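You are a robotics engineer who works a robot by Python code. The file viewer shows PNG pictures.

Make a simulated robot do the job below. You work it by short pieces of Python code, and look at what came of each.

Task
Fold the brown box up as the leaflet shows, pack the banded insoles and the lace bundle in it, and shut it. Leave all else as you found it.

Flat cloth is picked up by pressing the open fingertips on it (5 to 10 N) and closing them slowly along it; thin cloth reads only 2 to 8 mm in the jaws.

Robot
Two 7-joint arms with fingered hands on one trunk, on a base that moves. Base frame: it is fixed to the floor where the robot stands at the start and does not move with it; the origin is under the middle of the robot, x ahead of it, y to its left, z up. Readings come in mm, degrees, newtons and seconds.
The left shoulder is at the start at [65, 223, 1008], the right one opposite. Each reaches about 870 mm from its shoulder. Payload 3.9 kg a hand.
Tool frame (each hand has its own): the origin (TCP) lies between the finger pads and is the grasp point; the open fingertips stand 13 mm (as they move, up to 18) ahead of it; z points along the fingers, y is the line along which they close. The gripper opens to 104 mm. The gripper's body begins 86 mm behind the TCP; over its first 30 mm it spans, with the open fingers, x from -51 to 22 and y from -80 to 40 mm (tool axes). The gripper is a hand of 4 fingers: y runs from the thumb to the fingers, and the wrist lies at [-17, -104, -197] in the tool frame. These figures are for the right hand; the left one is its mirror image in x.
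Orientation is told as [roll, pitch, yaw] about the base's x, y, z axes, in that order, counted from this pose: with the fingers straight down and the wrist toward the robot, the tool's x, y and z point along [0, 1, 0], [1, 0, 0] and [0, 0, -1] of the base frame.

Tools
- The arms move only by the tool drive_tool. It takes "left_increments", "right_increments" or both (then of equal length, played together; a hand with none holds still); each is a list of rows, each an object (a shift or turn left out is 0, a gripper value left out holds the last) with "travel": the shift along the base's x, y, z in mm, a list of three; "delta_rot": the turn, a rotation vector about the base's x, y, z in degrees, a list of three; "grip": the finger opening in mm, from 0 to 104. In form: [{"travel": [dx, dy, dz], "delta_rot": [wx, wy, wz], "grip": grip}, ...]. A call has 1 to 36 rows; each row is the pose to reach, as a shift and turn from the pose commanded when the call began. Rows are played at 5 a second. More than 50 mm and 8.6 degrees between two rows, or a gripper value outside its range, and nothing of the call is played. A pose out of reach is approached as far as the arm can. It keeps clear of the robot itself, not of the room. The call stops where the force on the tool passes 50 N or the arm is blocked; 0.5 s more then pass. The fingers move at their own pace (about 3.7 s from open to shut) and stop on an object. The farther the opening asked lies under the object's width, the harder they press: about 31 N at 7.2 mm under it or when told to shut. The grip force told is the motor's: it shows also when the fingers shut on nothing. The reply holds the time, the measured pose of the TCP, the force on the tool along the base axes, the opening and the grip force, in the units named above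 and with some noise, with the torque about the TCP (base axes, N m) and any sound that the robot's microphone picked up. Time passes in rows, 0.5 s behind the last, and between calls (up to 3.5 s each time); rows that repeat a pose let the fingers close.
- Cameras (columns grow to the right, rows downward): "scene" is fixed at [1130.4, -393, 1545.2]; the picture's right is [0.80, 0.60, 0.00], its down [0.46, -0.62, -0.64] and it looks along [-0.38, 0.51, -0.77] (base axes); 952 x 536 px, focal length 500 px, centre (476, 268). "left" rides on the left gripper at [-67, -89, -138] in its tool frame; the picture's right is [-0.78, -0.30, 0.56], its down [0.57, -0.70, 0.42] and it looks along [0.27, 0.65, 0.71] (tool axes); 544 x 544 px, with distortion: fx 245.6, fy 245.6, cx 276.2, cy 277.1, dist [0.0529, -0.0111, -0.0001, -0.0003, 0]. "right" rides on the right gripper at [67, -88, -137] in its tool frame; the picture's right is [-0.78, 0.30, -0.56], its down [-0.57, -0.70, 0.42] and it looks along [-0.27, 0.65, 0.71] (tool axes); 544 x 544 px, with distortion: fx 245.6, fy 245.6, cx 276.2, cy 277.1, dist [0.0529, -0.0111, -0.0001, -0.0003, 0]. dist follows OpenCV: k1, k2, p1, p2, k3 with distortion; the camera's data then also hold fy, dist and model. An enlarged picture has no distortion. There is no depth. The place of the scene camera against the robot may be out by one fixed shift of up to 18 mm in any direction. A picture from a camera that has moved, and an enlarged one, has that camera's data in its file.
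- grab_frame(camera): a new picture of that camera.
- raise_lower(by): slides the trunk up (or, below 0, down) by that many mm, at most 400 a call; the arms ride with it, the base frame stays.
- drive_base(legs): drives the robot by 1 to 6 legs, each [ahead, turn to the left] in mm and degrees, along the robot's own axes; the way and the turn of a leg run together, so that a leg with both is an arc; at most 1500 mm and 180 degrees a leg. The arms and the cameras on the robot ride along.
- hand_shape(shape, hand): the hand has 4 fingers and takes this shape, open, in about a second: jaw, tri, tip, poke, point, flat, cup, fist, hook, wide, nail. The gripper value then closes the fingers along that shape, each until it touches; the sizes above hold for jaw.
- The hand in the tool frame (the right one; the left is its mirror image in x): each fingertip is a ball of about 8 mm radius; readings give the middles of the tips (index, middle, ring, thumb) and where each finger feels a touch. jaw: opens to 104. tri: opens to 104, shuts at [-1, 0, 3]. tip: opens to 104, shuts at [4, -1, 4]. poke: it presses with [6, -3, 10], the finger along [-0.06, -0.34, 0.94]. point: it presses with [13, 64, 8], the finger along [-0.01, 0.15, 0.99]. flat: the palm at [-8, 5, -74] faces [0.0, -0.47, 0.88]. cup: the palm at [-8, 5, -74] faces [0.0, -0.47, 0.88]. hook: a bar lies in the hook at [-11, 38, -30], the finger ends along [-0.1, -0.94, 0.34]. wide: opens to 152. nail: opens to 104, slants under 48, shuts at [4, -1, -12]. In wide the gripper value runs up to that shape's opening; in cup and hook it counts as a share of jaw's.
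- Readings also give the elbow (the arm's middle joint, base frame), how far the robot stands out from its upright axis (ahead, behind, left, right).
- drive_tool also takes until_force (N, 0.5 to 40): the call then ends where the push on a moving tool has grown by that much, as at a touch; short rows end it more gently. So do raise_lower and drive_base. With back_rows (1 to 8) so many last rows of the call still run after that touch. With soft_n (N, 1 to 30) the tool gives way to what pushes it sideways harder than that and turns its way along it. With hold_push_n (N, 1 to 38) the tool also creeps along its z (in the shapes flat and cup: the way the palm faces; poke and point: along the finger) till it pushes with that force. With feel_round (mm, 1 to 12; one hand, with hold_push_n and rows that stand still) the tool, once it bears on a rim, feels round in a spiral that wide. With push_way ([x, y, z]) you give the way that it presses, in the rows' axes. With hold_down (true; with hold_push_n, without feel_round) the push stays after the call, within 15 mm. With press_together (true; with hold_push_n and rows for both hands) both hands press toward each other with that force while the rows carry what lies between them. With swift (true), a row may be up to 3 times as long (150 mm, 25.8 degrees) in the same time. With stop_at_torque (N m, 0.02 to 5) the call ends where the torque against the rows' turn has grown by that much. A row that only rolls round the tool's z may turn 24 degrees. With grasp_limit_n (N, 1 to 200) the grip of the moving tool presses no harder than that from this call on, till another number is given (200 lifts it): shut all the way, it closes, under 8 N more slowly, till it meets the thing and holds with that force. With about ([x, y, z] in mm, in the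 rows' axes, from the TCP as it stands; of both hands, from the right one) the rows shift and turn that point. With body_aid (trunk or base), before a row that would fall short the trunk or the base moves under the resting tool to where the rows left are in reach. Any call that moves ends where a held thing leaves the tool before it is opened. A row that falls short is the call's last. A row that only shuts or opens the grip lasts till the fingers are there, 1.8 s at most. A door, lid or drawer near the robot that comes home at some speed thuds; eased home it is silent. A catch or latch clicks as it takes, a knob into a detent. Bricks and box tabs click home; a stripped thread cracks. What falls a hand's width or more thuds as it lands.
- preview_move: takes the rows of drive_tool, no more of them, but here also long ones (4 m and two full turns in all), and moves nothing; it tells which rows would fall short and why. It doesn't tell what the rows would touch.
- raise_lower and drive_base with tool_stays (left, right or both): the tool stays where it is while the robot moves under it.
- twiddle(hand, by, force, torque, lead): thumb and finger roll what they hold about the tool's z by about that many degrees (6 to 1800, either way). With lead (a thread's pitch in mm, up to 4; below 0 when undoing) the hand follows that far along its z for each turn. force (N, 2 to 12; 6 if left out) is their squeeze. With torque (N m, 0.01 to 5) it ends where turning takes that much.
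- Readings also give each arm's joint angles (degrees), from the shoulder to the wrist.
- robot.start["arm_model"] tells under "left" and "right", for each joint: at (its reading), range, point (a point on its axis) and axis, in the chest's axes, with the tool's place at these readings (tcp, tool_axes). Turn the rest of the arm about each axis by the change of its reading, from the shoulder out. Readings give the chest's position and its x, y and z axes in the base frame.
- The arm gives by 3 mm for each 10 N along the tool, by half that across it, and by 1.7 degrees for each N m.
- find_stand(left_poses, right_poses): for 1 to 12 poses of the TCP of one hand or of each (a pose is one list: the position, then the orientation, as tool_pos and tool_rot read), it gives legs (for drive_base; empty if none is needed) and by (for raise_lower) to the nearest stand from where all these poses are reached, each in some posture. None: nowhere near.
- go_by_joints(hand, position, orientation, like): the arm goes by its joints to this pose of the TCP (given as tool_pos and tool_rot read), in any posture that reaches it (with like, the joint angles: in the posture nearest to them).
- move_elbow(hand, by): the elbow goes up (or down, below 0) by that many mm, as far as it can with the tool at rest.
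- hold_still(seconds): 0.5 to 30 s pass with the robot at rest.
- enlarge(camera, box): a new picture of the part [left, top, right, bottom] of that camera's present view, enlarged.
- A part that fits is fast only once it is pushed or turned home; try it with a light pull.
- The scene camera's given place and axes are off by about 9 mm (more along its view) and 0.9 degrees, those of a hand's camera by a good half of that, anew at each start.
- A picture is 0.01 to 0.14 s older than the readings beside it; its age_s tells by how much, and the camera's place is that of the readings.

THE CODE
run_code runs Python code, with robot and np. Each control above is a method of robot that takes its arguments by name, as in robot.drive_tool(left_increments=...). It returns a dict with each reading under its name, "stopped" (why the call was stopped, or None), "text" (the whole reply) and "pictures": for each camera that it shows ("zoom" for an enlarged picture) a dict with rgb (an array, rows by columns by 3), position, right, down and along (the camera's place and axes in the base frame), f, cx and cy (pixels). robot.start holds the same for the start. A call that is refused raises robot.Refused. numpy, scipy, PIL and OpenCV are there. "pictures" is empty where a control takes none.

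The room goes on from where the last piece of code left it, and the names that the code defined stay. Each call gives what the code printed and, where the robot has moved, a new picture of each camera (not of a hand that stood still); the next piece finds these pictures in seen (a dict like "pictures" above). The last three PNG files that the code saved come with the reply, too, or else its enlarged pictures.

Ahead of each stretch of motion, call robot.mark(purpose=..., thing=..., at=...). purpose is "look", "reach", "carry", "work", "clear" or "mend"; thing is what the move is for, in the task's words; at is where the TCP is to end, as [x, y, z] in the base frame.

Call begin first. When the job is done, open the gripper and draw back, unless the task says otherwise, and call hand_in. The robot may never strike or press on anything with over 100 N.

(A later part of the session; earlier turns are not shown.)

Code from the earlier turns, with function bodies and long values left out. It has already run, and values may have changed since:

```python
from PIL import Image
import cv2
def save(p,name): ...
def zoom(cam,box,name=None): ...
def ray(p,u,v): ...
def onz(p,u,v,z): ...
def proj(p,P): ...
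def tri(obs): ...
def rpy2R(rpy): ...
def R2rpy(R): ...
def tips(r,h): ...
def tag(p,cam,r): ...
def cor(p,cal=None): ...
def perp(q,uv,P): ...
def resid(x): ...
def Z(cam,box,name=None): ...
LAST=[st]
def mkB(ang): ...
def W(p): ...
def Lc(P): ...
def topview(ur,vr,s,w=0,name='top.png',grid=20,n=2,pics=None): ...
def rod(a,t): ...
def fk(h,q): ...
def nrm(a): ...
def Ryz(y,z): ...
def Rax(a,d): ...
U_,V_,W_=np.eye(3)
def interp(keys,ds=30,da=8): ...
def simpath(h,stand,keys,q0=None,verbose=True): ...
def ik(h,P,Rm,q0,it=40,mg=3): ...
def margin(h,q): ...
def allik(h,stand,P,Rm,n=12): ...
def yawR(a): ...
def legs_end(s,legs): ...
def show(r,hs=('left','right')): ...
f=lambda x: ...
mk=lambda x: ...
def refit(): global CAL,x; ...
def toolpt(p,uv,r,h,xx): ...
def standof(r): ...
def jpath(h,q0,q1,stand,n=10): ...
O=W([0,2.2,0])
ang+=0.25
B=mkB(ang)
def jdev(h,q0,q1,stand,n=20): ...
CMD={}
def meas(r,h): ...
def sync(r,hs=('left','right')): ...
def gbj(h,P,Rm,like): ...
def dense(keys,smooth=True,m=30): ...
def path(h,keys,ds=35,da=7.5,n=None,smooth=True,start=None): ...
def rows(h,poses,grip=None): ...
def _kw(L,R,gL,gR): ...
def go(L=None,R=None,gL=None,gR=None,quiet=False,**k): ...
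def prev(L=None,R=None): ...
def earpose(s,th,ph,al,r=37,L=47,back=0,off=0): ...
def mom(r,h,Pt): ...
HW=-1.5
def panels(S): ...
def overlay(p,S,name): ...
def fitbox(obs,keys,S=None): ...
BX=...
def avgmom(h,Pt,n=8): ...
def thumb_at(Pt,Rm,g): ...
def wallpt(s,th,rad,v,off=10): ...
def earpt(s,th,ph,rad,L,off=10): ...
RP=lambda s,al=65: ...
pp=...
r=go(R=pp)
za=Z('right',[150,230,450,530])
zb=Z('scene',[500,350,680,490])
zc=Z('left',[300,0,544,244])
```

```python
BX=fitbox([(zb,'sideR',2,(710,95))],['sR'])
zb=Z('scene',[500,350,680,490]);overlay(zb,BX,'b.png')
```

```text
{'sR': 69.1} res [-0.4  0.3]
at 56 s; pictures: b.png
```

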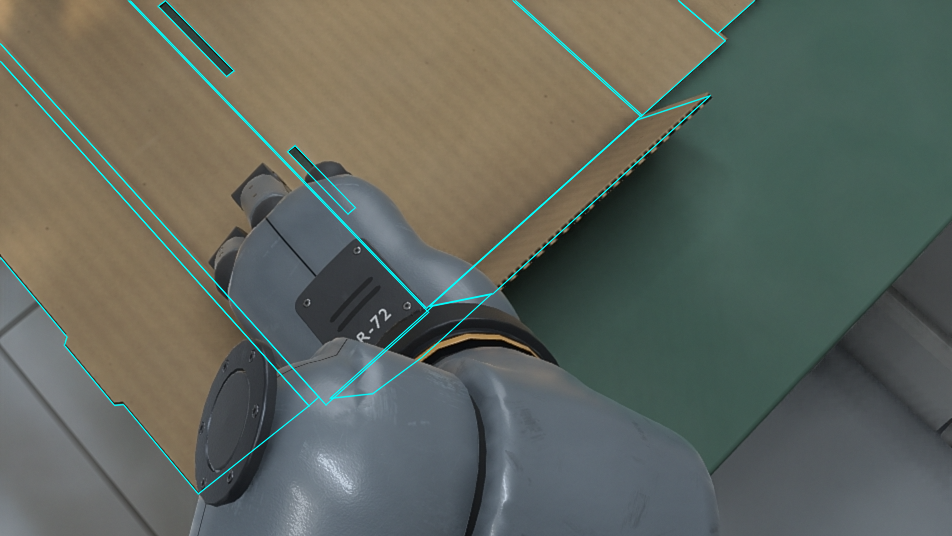

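```python
earsched=[(69,0,40),(72,12,38),(74,26,35),(75,42,33),(75,58,31),(74,74,30),(72,90,29),(70,104,29),(68,117,29),(66,129,29),(64,140,29),(62,149,29),(61,156,29),(60,160,29)]
pp=[thumb_at(earpt(1,t,ph,rd,45),RP(1),50) for t,ph,rd in earsched]
robot.mark(purpose='work',thing='fold in the right ear of the brown box',at=W(pp[-1][0]).tolist())
r=go(R=pp)
print(mom(r,'right',[151.5,1,-2]))
za=Z('right',[130,200,430,500]);zb=Z('scene',[500,350,680,490]);zc=Z('left',[300,0,544,244])
BX.update(sR=60,eR=160)
overlay(za,BX,'a.png');overlay(zc,BX,'c.png')
```

```text
t 58.6 stopped: None
left P [-79.3  70.1  12.1] y [0.64, 0.77, 0.0] z [-0.0, 0.0, -1.0] F [-1.8 -0.8 17.3] T [-0.35, 0.17, -0.03] gap 34.5 gf 0.3
   q [ 21.  19. -31. 103.  27. -72.   3.] elb [-329. -293.  118.] tips [[-57.9, 82.1, 8.1], [-71.2, 95.6, 8.3], [-106.3, 83.7, 67.6], [-96.4, 50.6, 8.9]]
right P [110.4  38.7  40.8] y [-1.0, -0.0, 0.0] z [-0.0, 0.42, -0.91] F [-0.8 -0.3 -0.4] T [-0.01, -0.01, -0.03] gap 49.4 gf 0.0
   q [ 12.  32. -18. 116.  57. -74. -64.] elb [ 333. -347.  129.] tips [[77.0, 31.3, 32.8], [78.4, 50.2, 41.6], [118.4, 43.0, 102.3], [142.6, 40.7, 38.5]]
  > left_still pressing with: 18
  > left_touch: [[-12.5, 24.5, 13.7], -, -, [-2.8, -30.4, 13.5]]
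  > right_touch: [-, -, -, [3.2, -38.1, 11.6]]
  > right joints allow a turn about the tool's z of: [70.0, -220.0]
  > stops so far: 2
[-0.009, -0.065, 0.015]
at 59 s; pictures: scene, right, a.png, c.png
```

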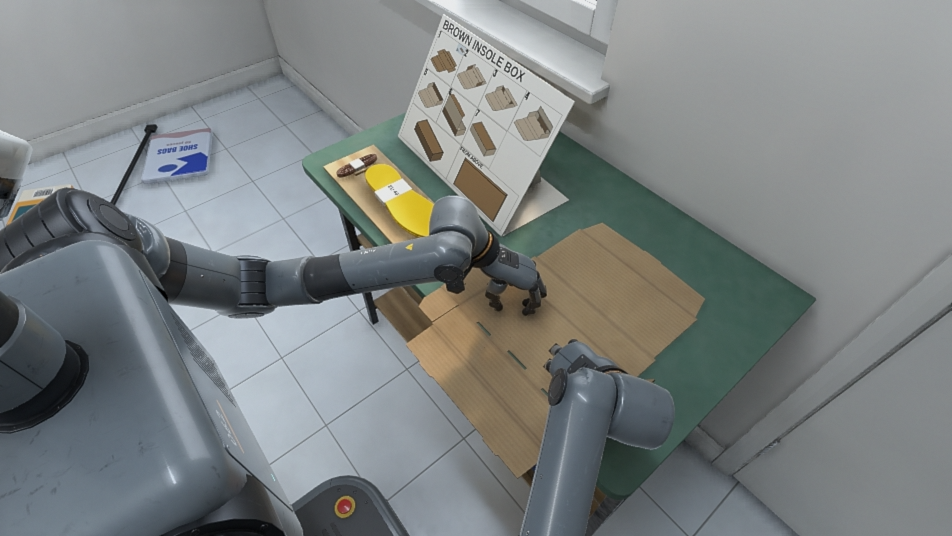

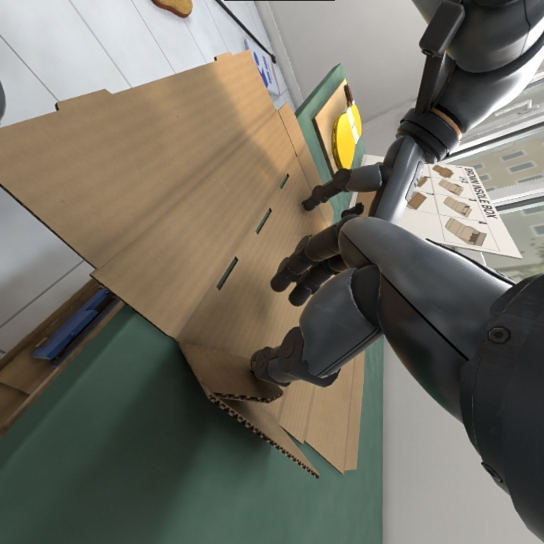

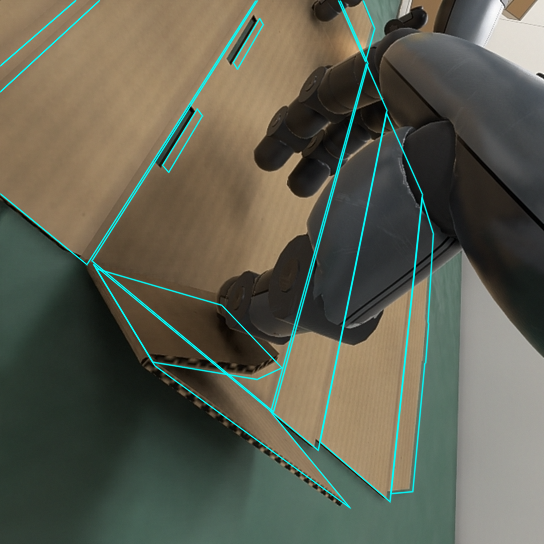

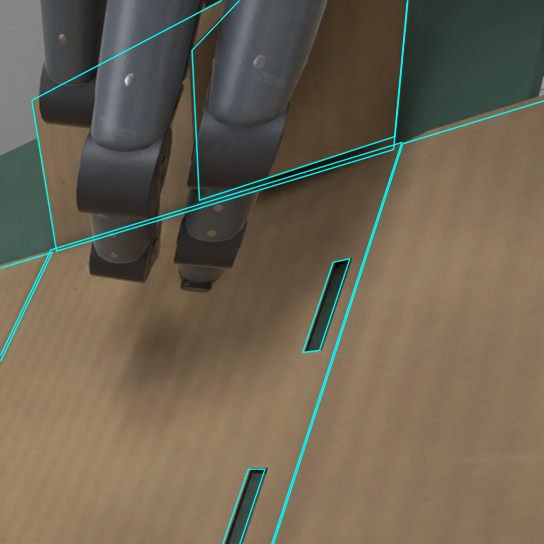

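```python
robot.mark(purpose='reach',thing='brown box floor',at=W([78,94,12]).tolist())
keys=[thumb_at(earpt(1,t,ph,30,L),RP(1),50) for t,ph,L in[(64,138,46),(67,112,49),(69,92,57),(69,90,72)]]
keys+=[thumb_at((88,25,52),RP(1,72),50),((72,80,32),RP(1,86)),((78,94,19),RP(1,90))]
pp=path('right',keys,ds=17,da=6);print(len(pp))
r=go(R=pp,gR=[50]*7+[36])
zb=Z('scene',[500,350,680,490],'b.png');zc=Z('left',[300,0,544,244]);za=Z('right',[0,150,350,500])
BX.update(sR=69,eR=75)
overlay(za,BX,'a.png');overlay(zc,BX,'c.png')
```

```text
13
t 61.6 stopped: None
left P [-79.3  70.1  12.1] y [0.64, 0.77, 0.0] z [-0.0, 0.0, -1.0] F [-1.8 -1.  17.1] T [-0.32, 0.16, -0.03] gap 34.5 gf 0.7
   q [ 21.  19. -31. 103.  27. -72.   3.] elb [-327. -293.  121.] tips [[-57.9, 82.1, 8.1], [-71.2, 95.6, 8.3], [-106.3, 83.7, 67.6], [-96.4, 50.6, 8.9]]
right P [77.7 95.6 19.9] y [-1.0, 0.0, -0.0] z [0.0, 0.0, -1.0] F [-0.1  0.5  0.3] T [0.02, -0.01, -0.02] gap 35.7 gf 0.0
   q [ 38.  24. -22.  80.  69. -88. -59.] elb [ 274. -226.  178.] tips [[51.9, 86.4, 15.6], [51.7, 105.9, 15.5], [85.6, 125.4, 73.9], [105.4, 95.1, 17.7]]
  > left_still pressing with: 18
  > left_touch: [[-13.4, 25.2, 13.2], -, -, [-3.1, -29.7, 12.8]]
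  > right joints allow a turn about the tool's z of: [160.0, -70.0]
  > stops so far: 2
at 62 s; pictures: scene, right, b.png, a.png, c.png
```

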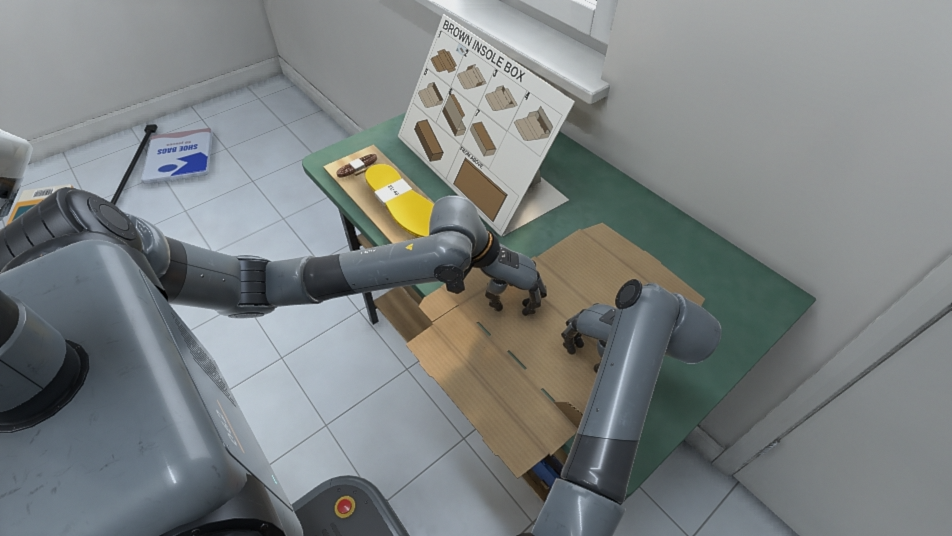

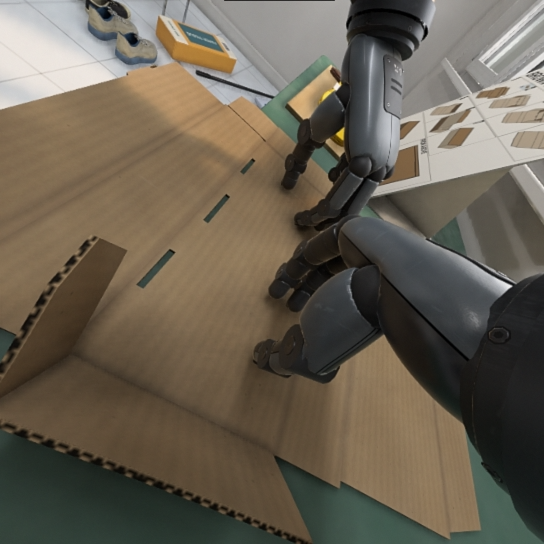

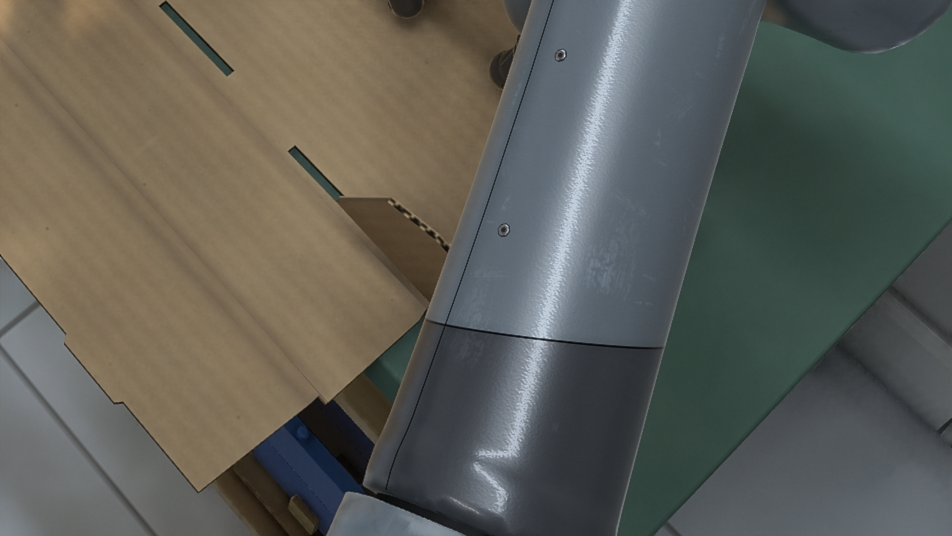

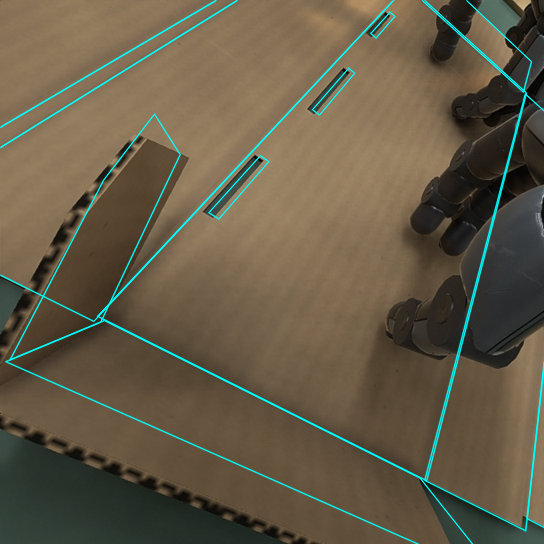

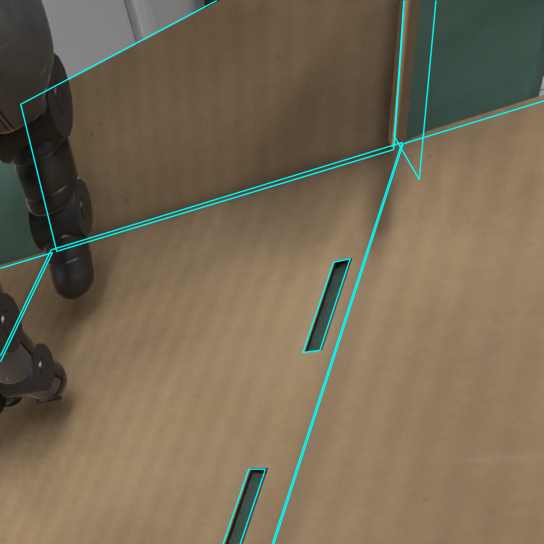

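```python
def SN(c): return tag(robot.grab_frame(camera=c)['pictures'][c],c,LAST[0])
pr=SN('right')
BX=fitbox([(zb,'earR',4,(338,199)),(zb,'earR',3,(389,200)),(za,'earR',4,(186,156)),(za,'earR',3,(141,137)),(pr,'sideR',2,(310,542))],['sR','eR'])
overlay(pr,BX,'a.png')
```

```text
{'sR': 59.9, 'eR': 79.5} res [-1.4  2.4 -0.2  1.8  1.4  0.2  2.  -1.7  7.5  7.7]
at 62 s; pictures: a.png
```

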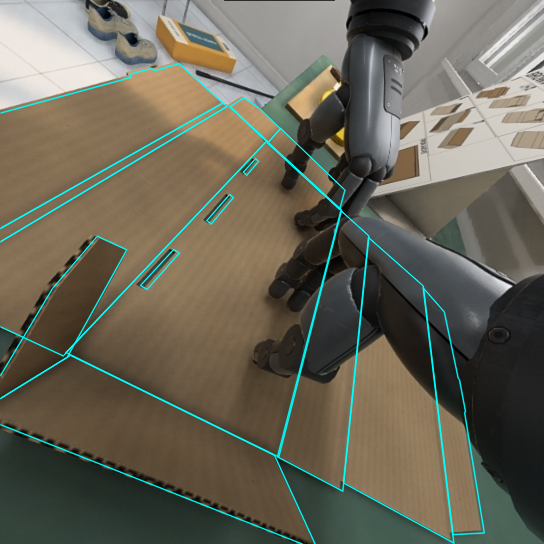

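```python
a0=SN('right');r=robot.hold_still(seconds=1.5);LAST[0]=r;a1=SN('right')
g0=cv2.cvtColor(a0['rgb'],cv2.COLOR_RGB2GRAY);g1=cv2.cvtColor(a1['rgb'],cv2.COLOR_RGB2GRAY)
p0=np.array([[[100,463]],[[200,500]],[[95,238]],[[125,250]],[[173,251]],[[338,487]]],np.float32)
p1,_,_=cv2.calcOpticalFlowPyrLK(g0,g1,p0,None,winSize=(25,25));print(np.round(p1-p0,2).reshape(-1,2).tolist())
Image.fromarray(np.hstack([a0['rgb'],a1['rgb']])).save('a.png')
```

```text
[[-0.03999999910593033, 0.6000000238418579], [-0.009999999776482582, 0.41999998688697815], [-0.17000000178813934, 0.05000000074505806], [-0.75, -0.10000000149011612], [-0.28999999165534973, -0.30000001192092896], [-0.6499999761581421, -0.1599999964237213]]
at 63 s; pictures: scene, a.png
```

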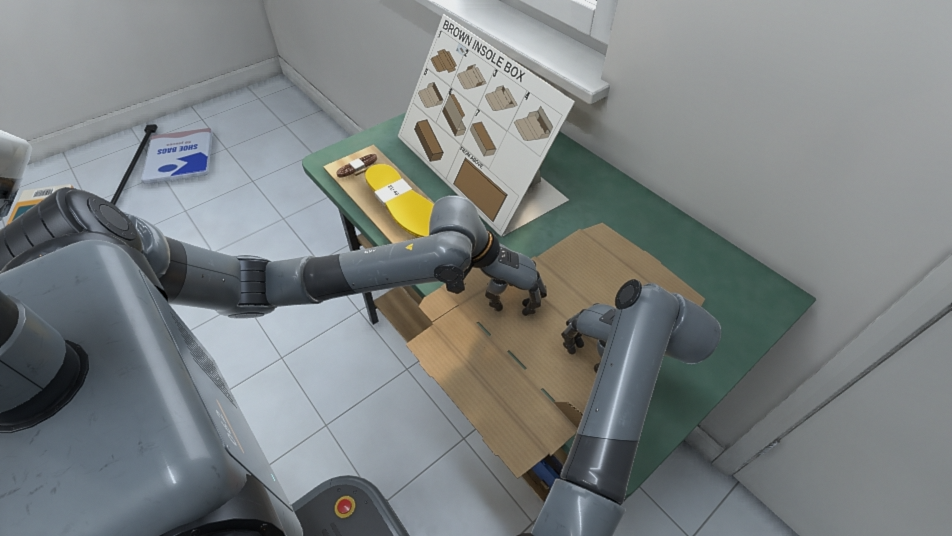

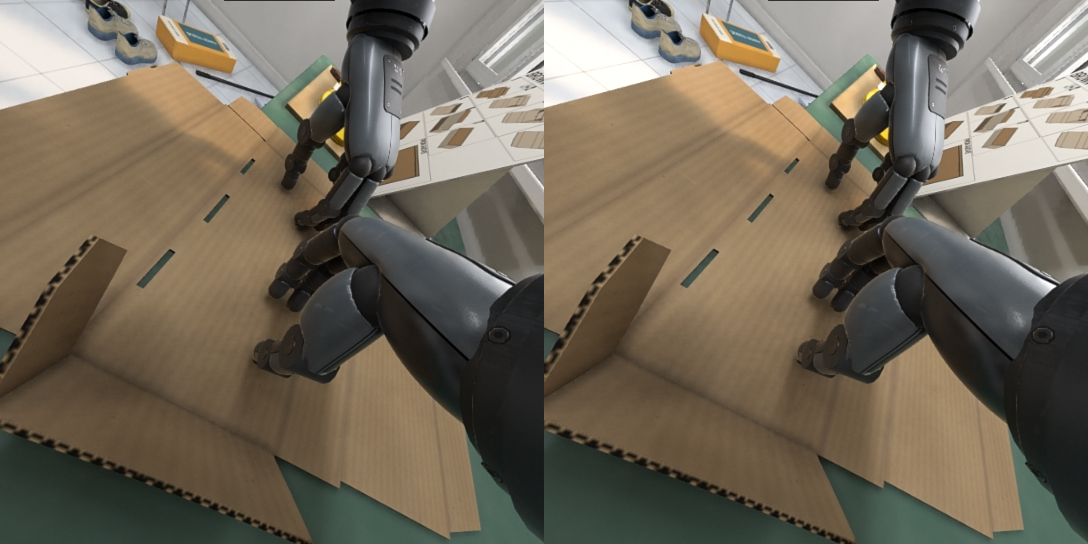

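```python
robot.mark(purpose='reach',thing='brown box floor and right side wall',at=W([126,93,12]).tolist())
RH=RP(1,90)
pp=path('right',[((100,93,56),RH),((128,93,70),RH),((150,93,60),RH),((150,93,38),RH),((130,93,19),RH)],ds=20);print(len(pp))
r=go(R=pp,gR=80)
pr=SN('right');BX.update(sR=86);overlay(pr,BX,'a.png');zc=Z('left',[300,0,544,244]);overlay(zc,BX,'c.png')
```

```text
9
t 65.3 stopped: None
left P [-79.2  70.1  12.1] y [0.64, 0.77, 0.0] z [-0.0, 0.0, -1.0] F [-0.9 -1.3 18.4] T [-0.32, 0.16, -0.02] gap 34.5 gf 1.1
   q [ 21.  19. -31. 103.  27. -72.   3.] elb [-327. -293.  121.] tips [[-57.8, 82.2, 8.1], [-71.1, 95.7, 8.3], [-106.2, 83.7, 67.6], [-96.3, 50.7, 8.9]]
right P [130.6  92.8  19.5] y [-1.0, 0.0, -0.0] z [0.0, 0.0, -1.0] F [0.8 0.7 0.4] T [0.0, -0.01, 0.05] gap 79.4 gf 0.0
   q [ 36.  28. -18.  80.  71. -90. -64.] elb [ 299. -234.  182.] tips [[83.7, 81.9, 15.3], [84.0, 104.4, 16.0], [138.4, 122.5, 73.5], [180.0, 92.6, 17.0]]
  > left_still pressing with: 18
  > left_touch: [[-13.0, 25.2, 12.8], -, -, [-2.6, -29.8, 13.2]]
  > right_touch: [-, -, -, [2.0, -37.9, -34.7]]
  > right joints allow a turn about the tool's z of: [190.0, -120.0]
  > stops so far: 2
at 65 s; pictures: scene, right, a.png, c.png
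```

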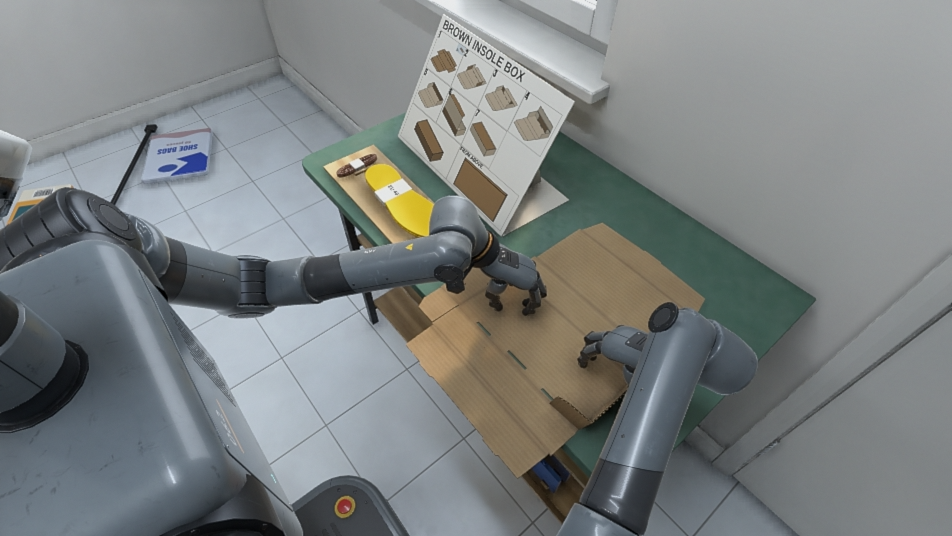

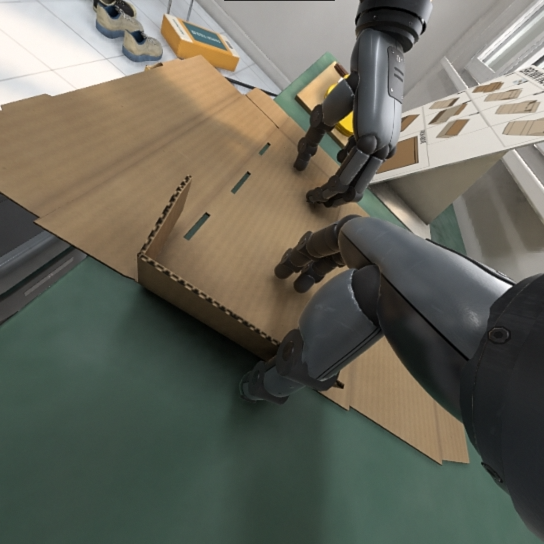

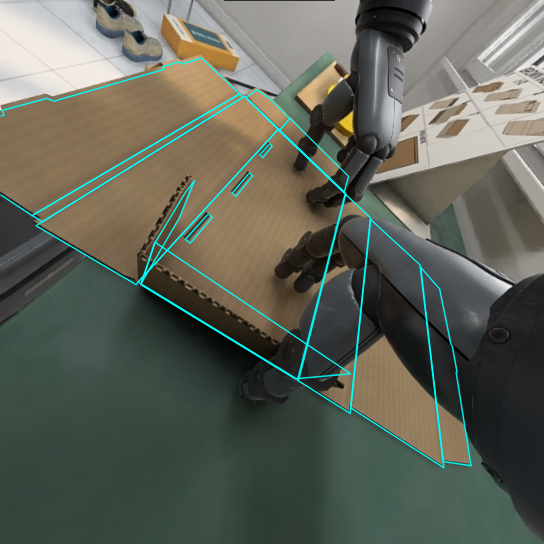

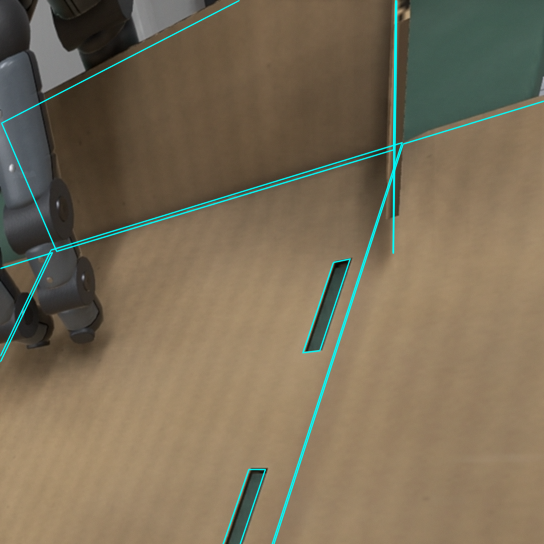

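```python
robot.mark(purpose='work',thing='hold the brown box floor down',at=W([126,93,12]).tolist())
r=go(R=[((128,93,16),RH),((126,93,13),RH)]+[((126,93,13),RH)]*4,hold_push_n=24,hold_down=True)
s=-1
kl=[((-100,40,55),yawR(-52)),((-185,-70,65),earpose(-1,60,0,45)[1]),earpose(-1,10,0,30,back=45),earpose(-1,0,0,30,back=15),earpose(-1,0,0,30,L=46)]
p1=path('left',kl,ds=30,da=7.5);print(len(p1))
for P,Rm in p1: print(np.round(P),'thumb',np.round(P+Rm@[0,-27,3]),'cam',np.round(P+Rm@[-70,-92,-145]))
prev(L=p1+[earpose(-1,t,0,30) for t in range(20,81,20)]+[thumb_at(wallpt(-1,t,46,12),RP(-1),50) for t in (60,110,170)])
```

```text
t 67.0 stopped: None
left P [-79.9  68.8  11.9] y [0.64, 0.77, 0.0] z [-0.01, 0.0, -1.0] F [-2.3  1.6 16.8] T [-0.29, 0.17, -0.01] gap 34.2 gf 0.1
   q [ 21.  19. -31. 103.  27. -72.   3.] elb [-327. -293.  121.] tips [[-58.5, 80.9, 7.8], [-71.8, 94.4, 8.2], [-106.8, 82.3, 67.5], [-96.0, 50.7, 8.7]]
right P [126.4  93.   10.4] y [-1.0, -0.0, 0.03] z [-0.03, 0.02, -1.0] F [ 6.4 -3.  23. ] T [0.08, 0.83, 0.09] gap 80.8 gf 0.0
   q [ 35.  27. -18.  78.  72. -88. -66.] elb [ 294. -238.  176.] tips [[78.2, 81.3, 7.7], [81.0, 104.1, 8.3], [135.8, 122.0, 64.6], [175.7, 93.1, 6.2]]
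  > left_mean force: [-1.29, 1.42, 16.92]
  > left_still pressing with: 18
  > left_touch: [[-12.8, 24.5, 13.1], -, -, [-3.2, -29.0, 12.8]]
  > right_mean force: [4.74, -3.95, 21.67]
  > right_still pressing with: 24
  > right_touch: [[15.2, 51.2, 12.2], [-8.1, 44.8, 12.0], -, [4.7, -31.9, -46.5]]
  > right joints allow a turn about the tool's z of: [200.0, -70.0]
  > stops so far: 2
20
[-84.  64.  24.] thumb [-103.   44.   21.] cam [-95. -52. 169.]
[-94.  49.  47.] thumb [-114.   31.   44.] cam [-115.  -65.  192.]
[-105.   32.   56.] thumb [-127.   16.   52.] cam [-140.  -86.  195.]
[-118.   15.   59.] thumb [-140.    1.   52.] cam [-162. -116.  182.]
[-130.   -2.   61.] thumb [-153.  -14.   52.] cam [-185. -144.  167.]
[-142.  -19.   62.] thumb [-166.  -29.   52.] cam [-207. -169.  151.]
[-154.  -35.   64.] thumb [-178.  -42.   51.] cam [-229. -190.  133.]
[-165.  -49.   64.] thumb [-188.  -53.   51.] cam [-250. -206.  114.]
[-175.  -60.   65.] thumb [-198.  -62.   50.] cam [-269. -217.   94.]
[-182.  -68.   65.] thumb [-205.  -67.   50.] cam [-285. -222.   74.]
[-188.  -72.   64.] thumb [-209.  -70.   47.] cam [-291. -226.   55.]
[-194.  -76.   60.] thumb [-213.  -74.   41.] cam [-290. -233.   35.]
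[-199.  -80.   53.] thumb [-215.  -78.   32.] cam [-286. -238.   14.]
[-203.  -82.   44.] thumb [-217.  -81.   21.] cam [-280. -243.   -9.]
[-207.  -85.   33.] thumb [-218.  -83.    9.] cam [-272. -246.  -31.]
[-210.  -87.   23.] thumb [-218.  -85.   -3.] cam [-261. -248.  -52.]
[-211.  -87.   13.] thumb [-216.  -85.  -13.] cam [-248. -249.  -71.]
[-210.  -84.    5.] thumb [-211.  -81.  -22.] cam [-232. -244.  -85.]
[-197.  -60.   -2.] thumb [-195.  -58.  -29.] cam [-209. -221.  -94.]
[-190.  -48.   -2.] thumb [-188.  -45.  -29.] cam [-202. -208.  -94.]
every row is in reach
left fingertips at the last pose, as now bent (base frame): [[910.0, -9.0, 763.0], [915.0, 8.0, 772.0], [883.0, 9.0, 833.0], [864.0, 11.0, 768.0]]
at 67 s; pictures: scene, right
```

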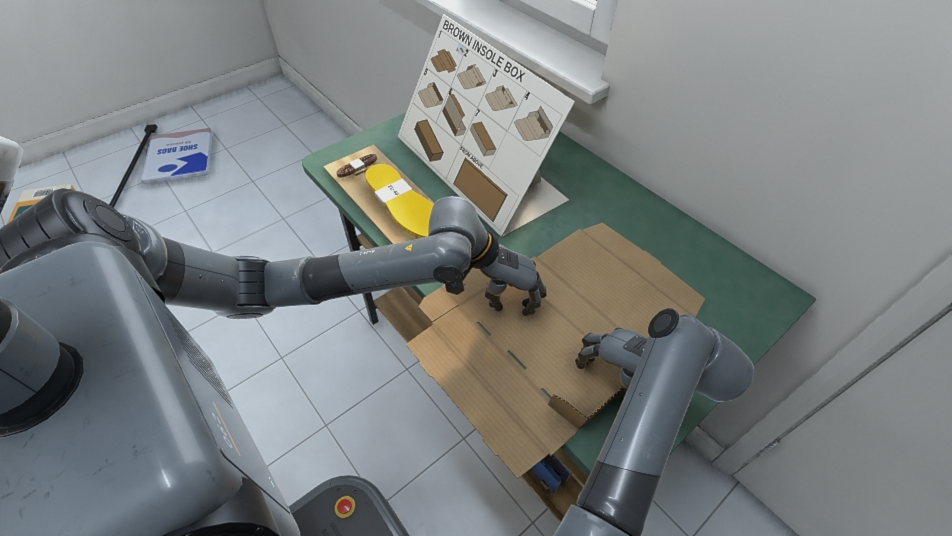

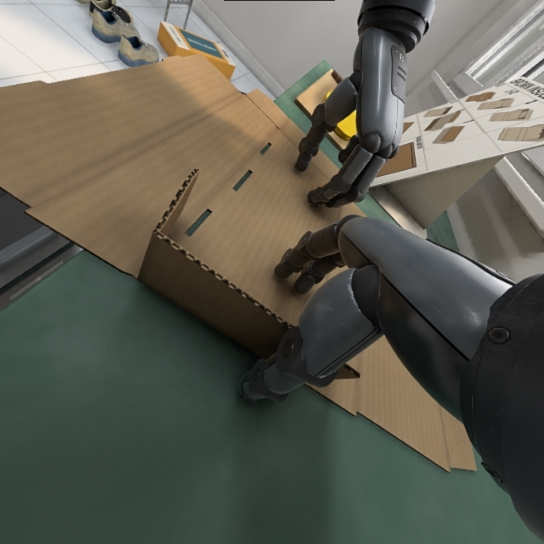

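```python
robot.mark(purpose='reach',thing='left ear of the brown box',at=W(p1[-1][0]).tolist())
r=go(L=p1,gL=[36]*15+[18])
za=Z('left',[124,180,394,450]);pr=SN('right');BX.update(sR=85);overlay(pr,BX,'b.png');overlay(za,BX,'a.png')
zb=Z('scene',[380,230,640,490]);overlay(zb,BX,'c.png')
```

```text
t 72.3 stopped: None
left P [-191.   -49.9  -11.7] y [0.0, -0.01, 1.0] z [0.5, 0.86, 0.0] F [-0.7 -1.5  2.8] T [0.05, 0.0, 0.01] gap 17.2 gf 0.1
   q [ -18.    2.   10.   81.  149.  -76. -138.] elb [-271. -492.   88.] tips [[-182.5, -50.1, 7.1], [-197.6, -40.7, 5.7], [-244.1, -80.9, -18.6], [-191.2, -46.9, -30.0]]
right P [122.   94.7  10.5] y [-1.0, 0.0, 0.03] z [-0.03, 0.02, -1.0] F [ 0.7  0.7 22.1] T [-0.02, 0.66, -0.02] gap 74.4 gf 0.9
   q [ 36.  27. -18.  78.  72. -88. -66.] elb [ 293. -235.  178.] tips [[76.8, 84.5, 7.6], [75.2, 106.2, 9.3], [131.2, 123.3, 67.1], [167.1, 94.4, 6.1]]
  > left_touch: [[-7.9, 11.7, 4.5], [11.1, 12.3, 4.5], -, -]
  > right_still pressing with: 24
  > right_touch: [[16.3, 49.0, 11.5], [-8.1, 47.3, 12.0], -, [4.1, -51.1, 11.8]]
  > left joints allow a turn about the tool's z of: [70.0, -60.0]
  > stops so far: 2
at 72 s; pictures: scene, right, left, b.png, a.png, c.png
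```

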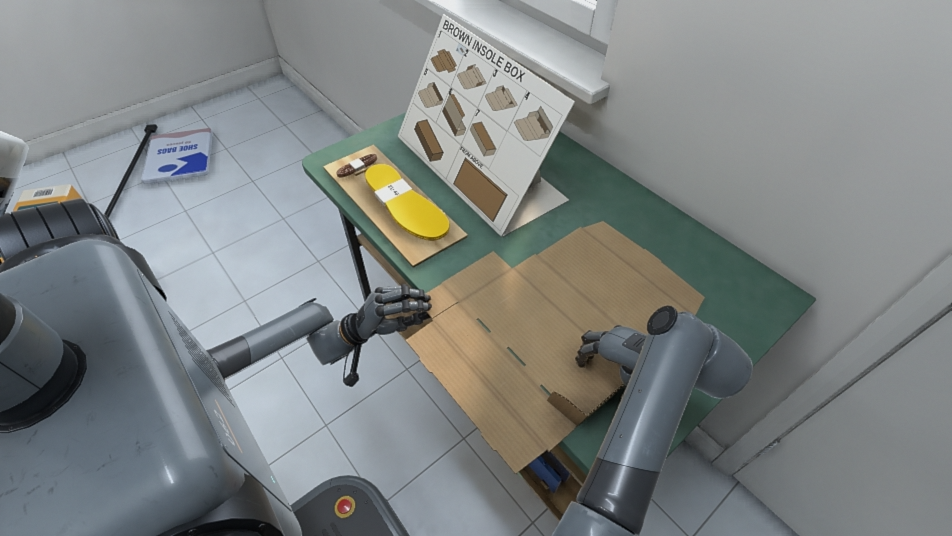

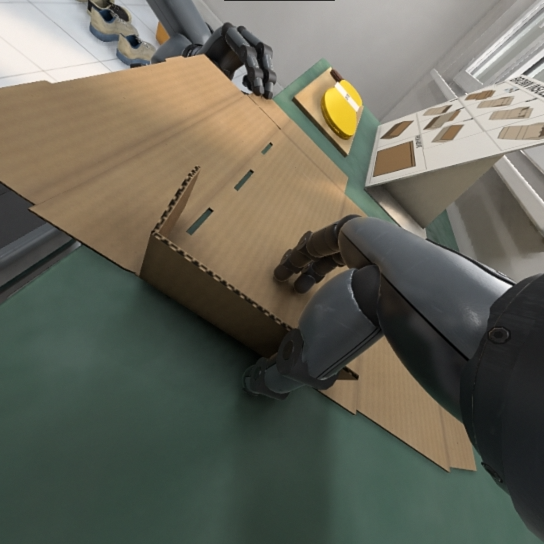

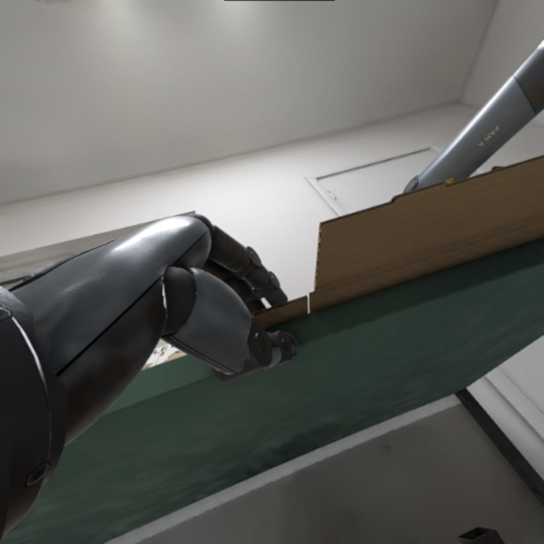

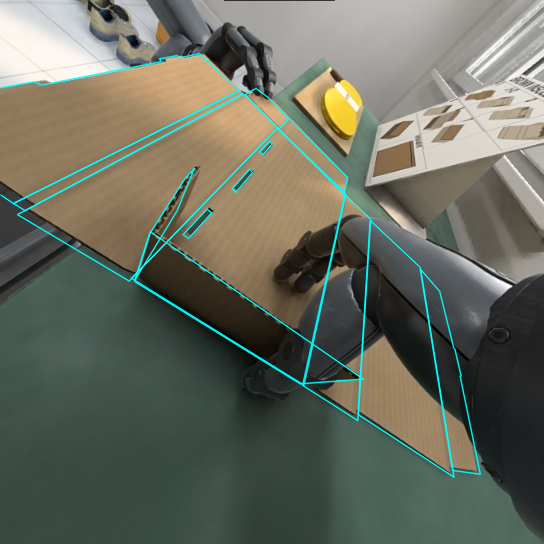

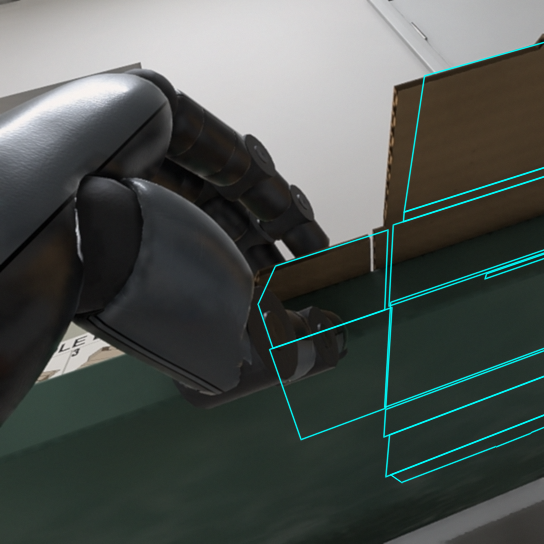

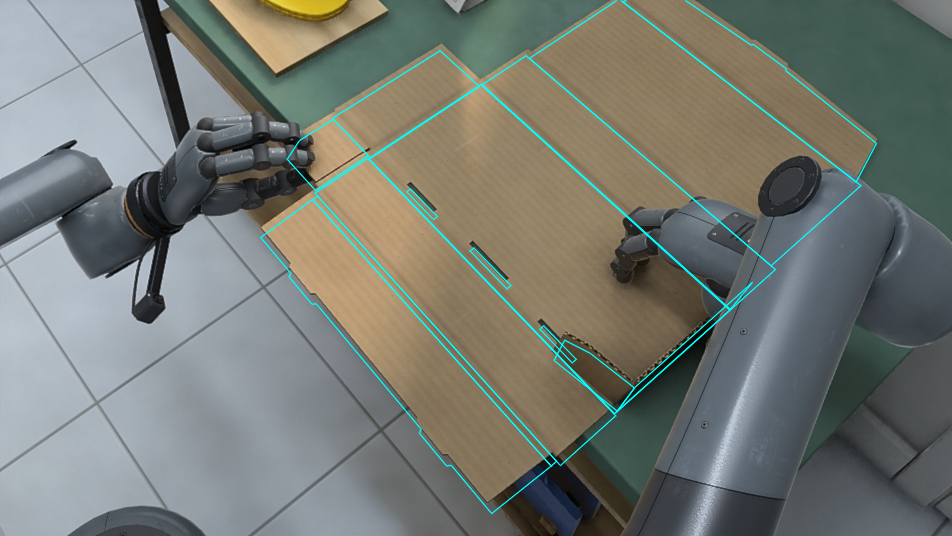

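```python
_=topview((-230,170),(-140,210),3,name='top.png')
```

```text
at 72 s; pictures: top.png
```

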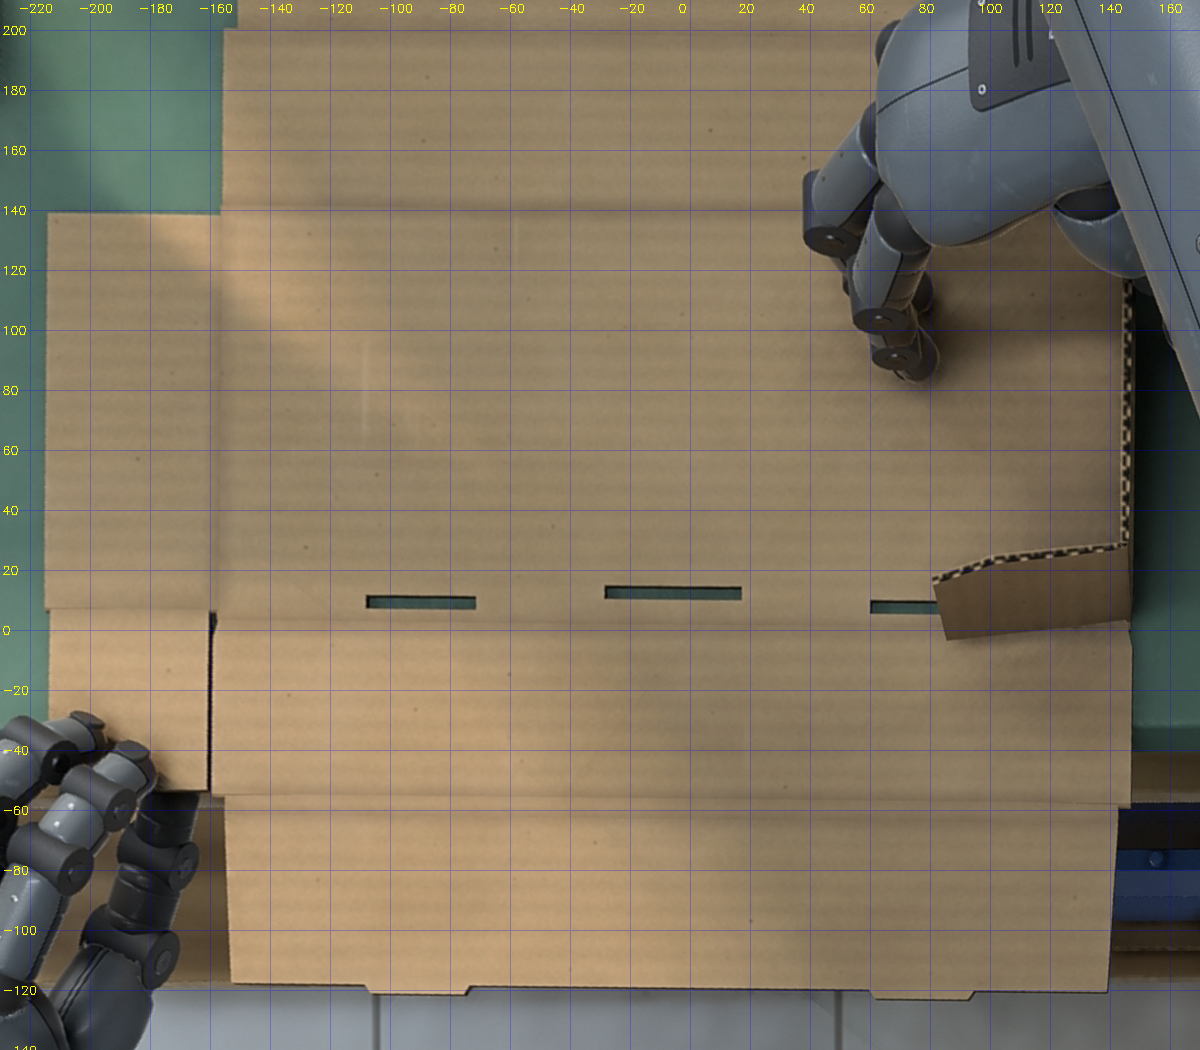

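```python
def reframe(du,dv,yaw):
    global O,ang,B
    old={h:(W(P),B@Rm) for h,(P,Rm) in CMD.items()}
    O=W([du,dv,0]);ang+=yaw;B=mkB(ang)
    for h,(P,Rm) in old.items(): CMD[h]=(Lc(P),B.T@Rm)
O1,B1=O.copy(),B.copy()   # table frame: front edge v=-32, right edge u=266
sync(r,('left',));reframe(-5.6,3.7,-0.6)
robot.mark(purpose='work',thing='fold up the left side wall of the brown box',at=W(earpose(-1,105,0,30)[0]).tolist())
e0=earpose(-1,0,0,30,L=50)
pp=path('left',[e0],n=2)+[e0]*2+[earpose(-1,t,0,30,L=50) for t in (2,6,12,19,26,33,40,47,54,61,68,75,82,89,96,101,104)]
r=go(L=pp,gL=[16,8,0],grasp_limit_n=20)
print(mom(r,'left',[-151.5,1,-2]))
BX.update(sL=91,eL=14,sR=84,eR=80)
za=Z('left',[124,180,394,450]);overlay(za,BX,'a.png')
zb=Z('scene',[380,230,640,490]);overlay(zb,BX,'c.png')
```

```text
t 82.1 stopped: None
left P [-142.4  -50.    33.2] y [0.97, 0.01, -0.24] z [-0.13, 0.87, -0.48] F [-0.9  0.2 -1.8] T [0.01, -0.13, 0.07] gap 6.9 gf 20.0
   q [-24.  20. -30. 136.  11. -48. -89.] elb [-330. -537.  107.] tips [[-135.8, -51.1, 22.9], [-137.9, -45.3, 42.3], [-131.4, -91.1, 90.4], [-152.3, -52.4, 26.9]]
right P [127.4  91.4   9.5] y [-1.0, -0.01, 0.03] z [-0.03, 0.02, -1.0] F [ 1.4 -1.7 25. ] T [-0.05, 0.71, 0.15] gap 75.2 gf 0.5
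   q [ 36.  27. -18.  78.  72. -88. -66.] elb [ 301. -235.  176.] tips [[82.3, 80.3, 6.6], [80.3, 102.1, 8.3], [135.3, 120.6, 64.8], [173.6, 91.6, 5.2]]
  > left_touch: [[-10.7, 4.7, 2.7], -, -, [-4.8, -3.3, 1.8]]
  > right_still pressing with: 24
  > right_touch: [[16.0, 49.2, 12.7], [-7.4, 47.2, 12.2], -, [2.8, -51.9, 12.2]]
  > left joints allow a turn about the tool's z of: [210.0, -100.0]
  > stops so far: 2
[0.099, -0.145, 0.027]
at 82 s; pictures: scene, left, a.png, c.png
```

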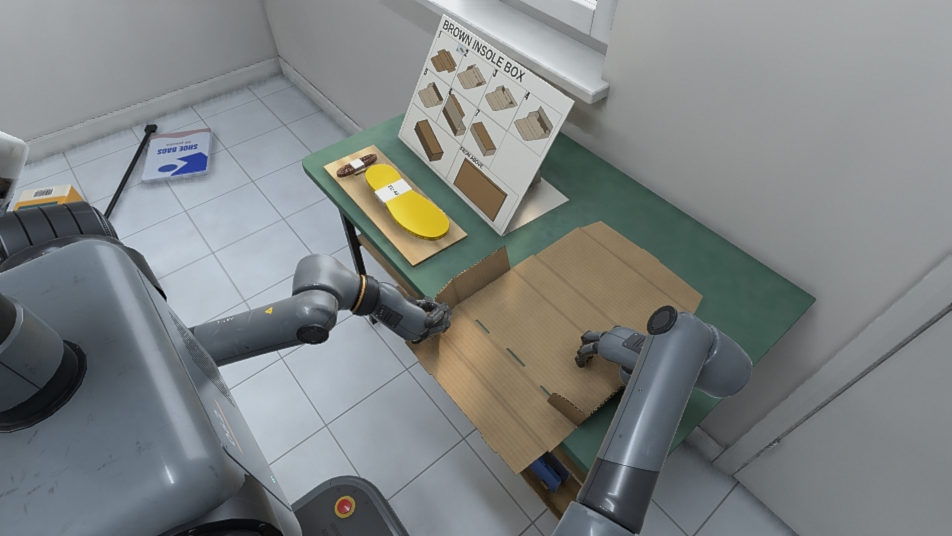

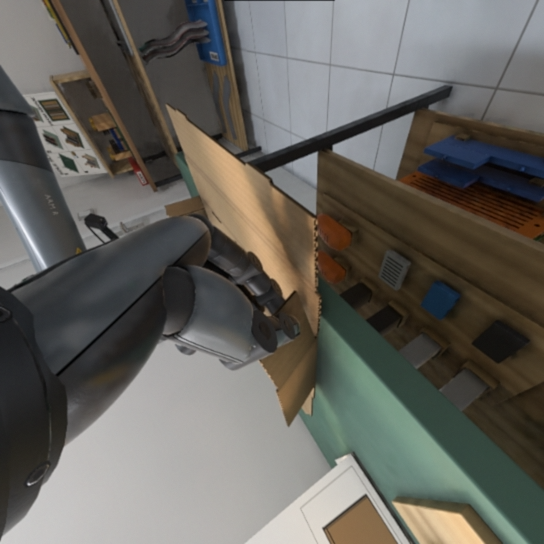

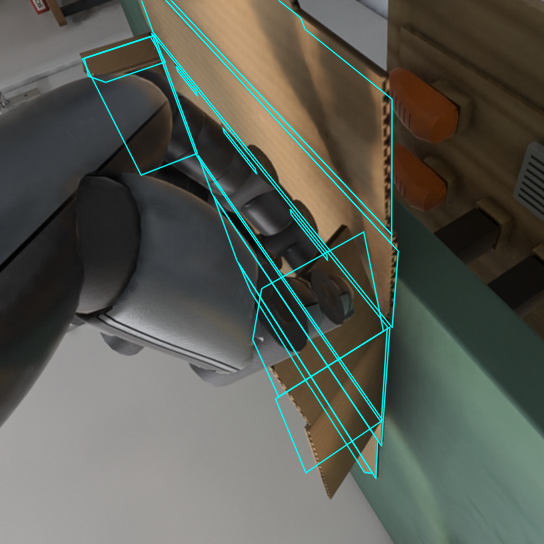

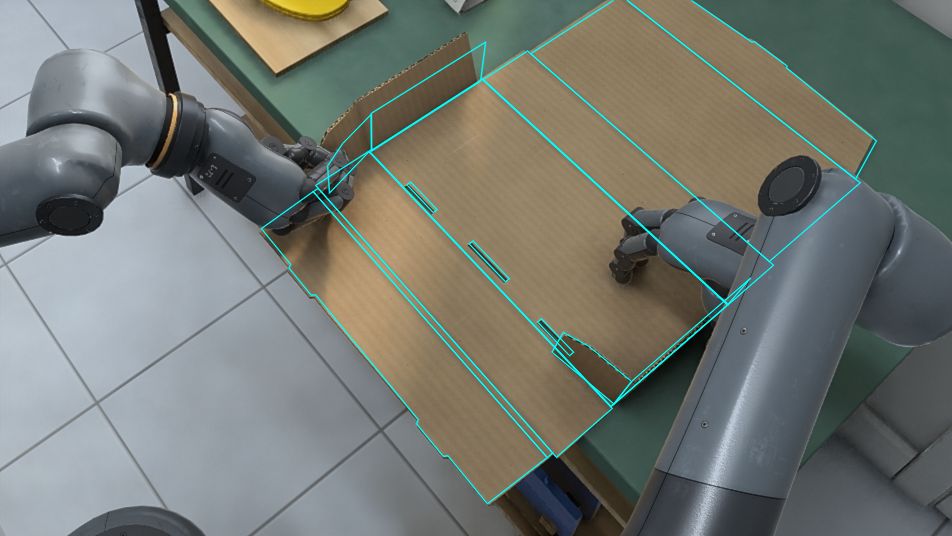

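```python
pp=path('left',[thumb_at((-183,-38,33),RP(-1,42),50),thumb_at(wallpt(-1,60,46,12),RP(-1),50)],n=9)
r=go(L=pp,gL=50,quiet=True);show(r,('left',))
zb=Z('scene',[380,230,640,490],'b.png')
if r.get('left_touch') and np.linalg.norm(r['left_ft_force'])<6 and not r['stopped']:
    pp=[thumb_at(wallpt(-1,t,46,12),RP(-1),50) for t in np.linspace(65,168,17)]
    r=go(L=pp,until_force=14)
print(mom(r,'left',[-151.5,1,-2]))
BX.update(sL=167,eL=0)
za=Z('left',[124,180,424,480]);overlay(za,BX,'a.png')
zb=Z('scene',[380,230,640,490]);overlay(zb,BX,'c.png')
```

```text
t 84.4 stopped: None
left P [-151.    11.8   34. ] y [1.0, 0.01, 0.0] z [-0.0, 0.43, -0.9] F [-2.3  0.6  0.5] T [0.03, 0.01, 0.0] gap 51.1 gf 0.1
   q [  6.  22. -15. 120.  48. -79. -66.] elb [-350. -377.  104.] tips [[-117.3, 4.2, 26.5], [-117.9, 23.6, 34.8], [-158.0, 15.8, 95.8], [-186.4, 13.4, 31.9]]
  > left_touch: [-, -, -, [1.7, -32.4, -12.5]]
  > right_still pressing with: 24
  > right_touch: [[15.9, 48.5, 12.0], [-7.6, 46.8, 13.0], -, [3.0, -51.8, 11.7]]
  > left joints allow a turn about the tool's z of: [230.0, -60.0]
  > stops so far: 2
t 88.7 stopped: stopped in row 17 (left hand): the force on the tool changed by as much as was asked; the commanded pose now lies on the row's line, as far along as the tool got
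left P [-82.2  12.5  32.9] y [1.0, 0.01, -0.01] z [-0.01, 0.44, -0.9] F [-8.   0.8  6. ] T [-0.03, 0.2, -0.04] gap 50.6 gf 0.0
   q [ 10.  18. -25. 118.  38. -77. -59.] elb [-322. -355.  100.] tips [[-48.6, 4.9, 24.8], [-49.1, 24.3, 33.3], [-88.3, 15.9, 94.9], [-117.2, 13.3, 30.8]]
right P [127.4  91.3   9.5] y [-1.0, -0.01, 0.03] z [-0.03, 0.02, -1.0] F [ 1.8 -0.8 24.9] T [-0.12, 0.84, 0.03] gap 75.5 gf 0.6
   q [ 36.  27. -18.  78.  72. -88. -66.] elb [ 301. -235.  176.] tips [[82.3, 80.3, 6.7], [80.9, 102.6, 8.6], [135.5, 120.4, 64.7], [173.4, 93.7, 4.7]]
  > left_touch: [-, -, -, [-1.8, -30.5, 8.2]]
  > right_still pressing with: 24
  > right_touch: [[15.3, 48.0, 10.8], [-8.1, 47.4, 12.2], -, [3.0, -51.9, 12.8]]
  > left joints allow a turn about the tool's z of: [240.0, -50.0]
  > stops so far: 2
  > stopped in row 17 (left hand): the force on the tool changed by as much as was asked; the commanded pose now lies on the row's line, as far along as the tool got
[0.009, -0.495, 0.108]
at 89 s; pictures: scene, left, b.png, a.png, c.png
```

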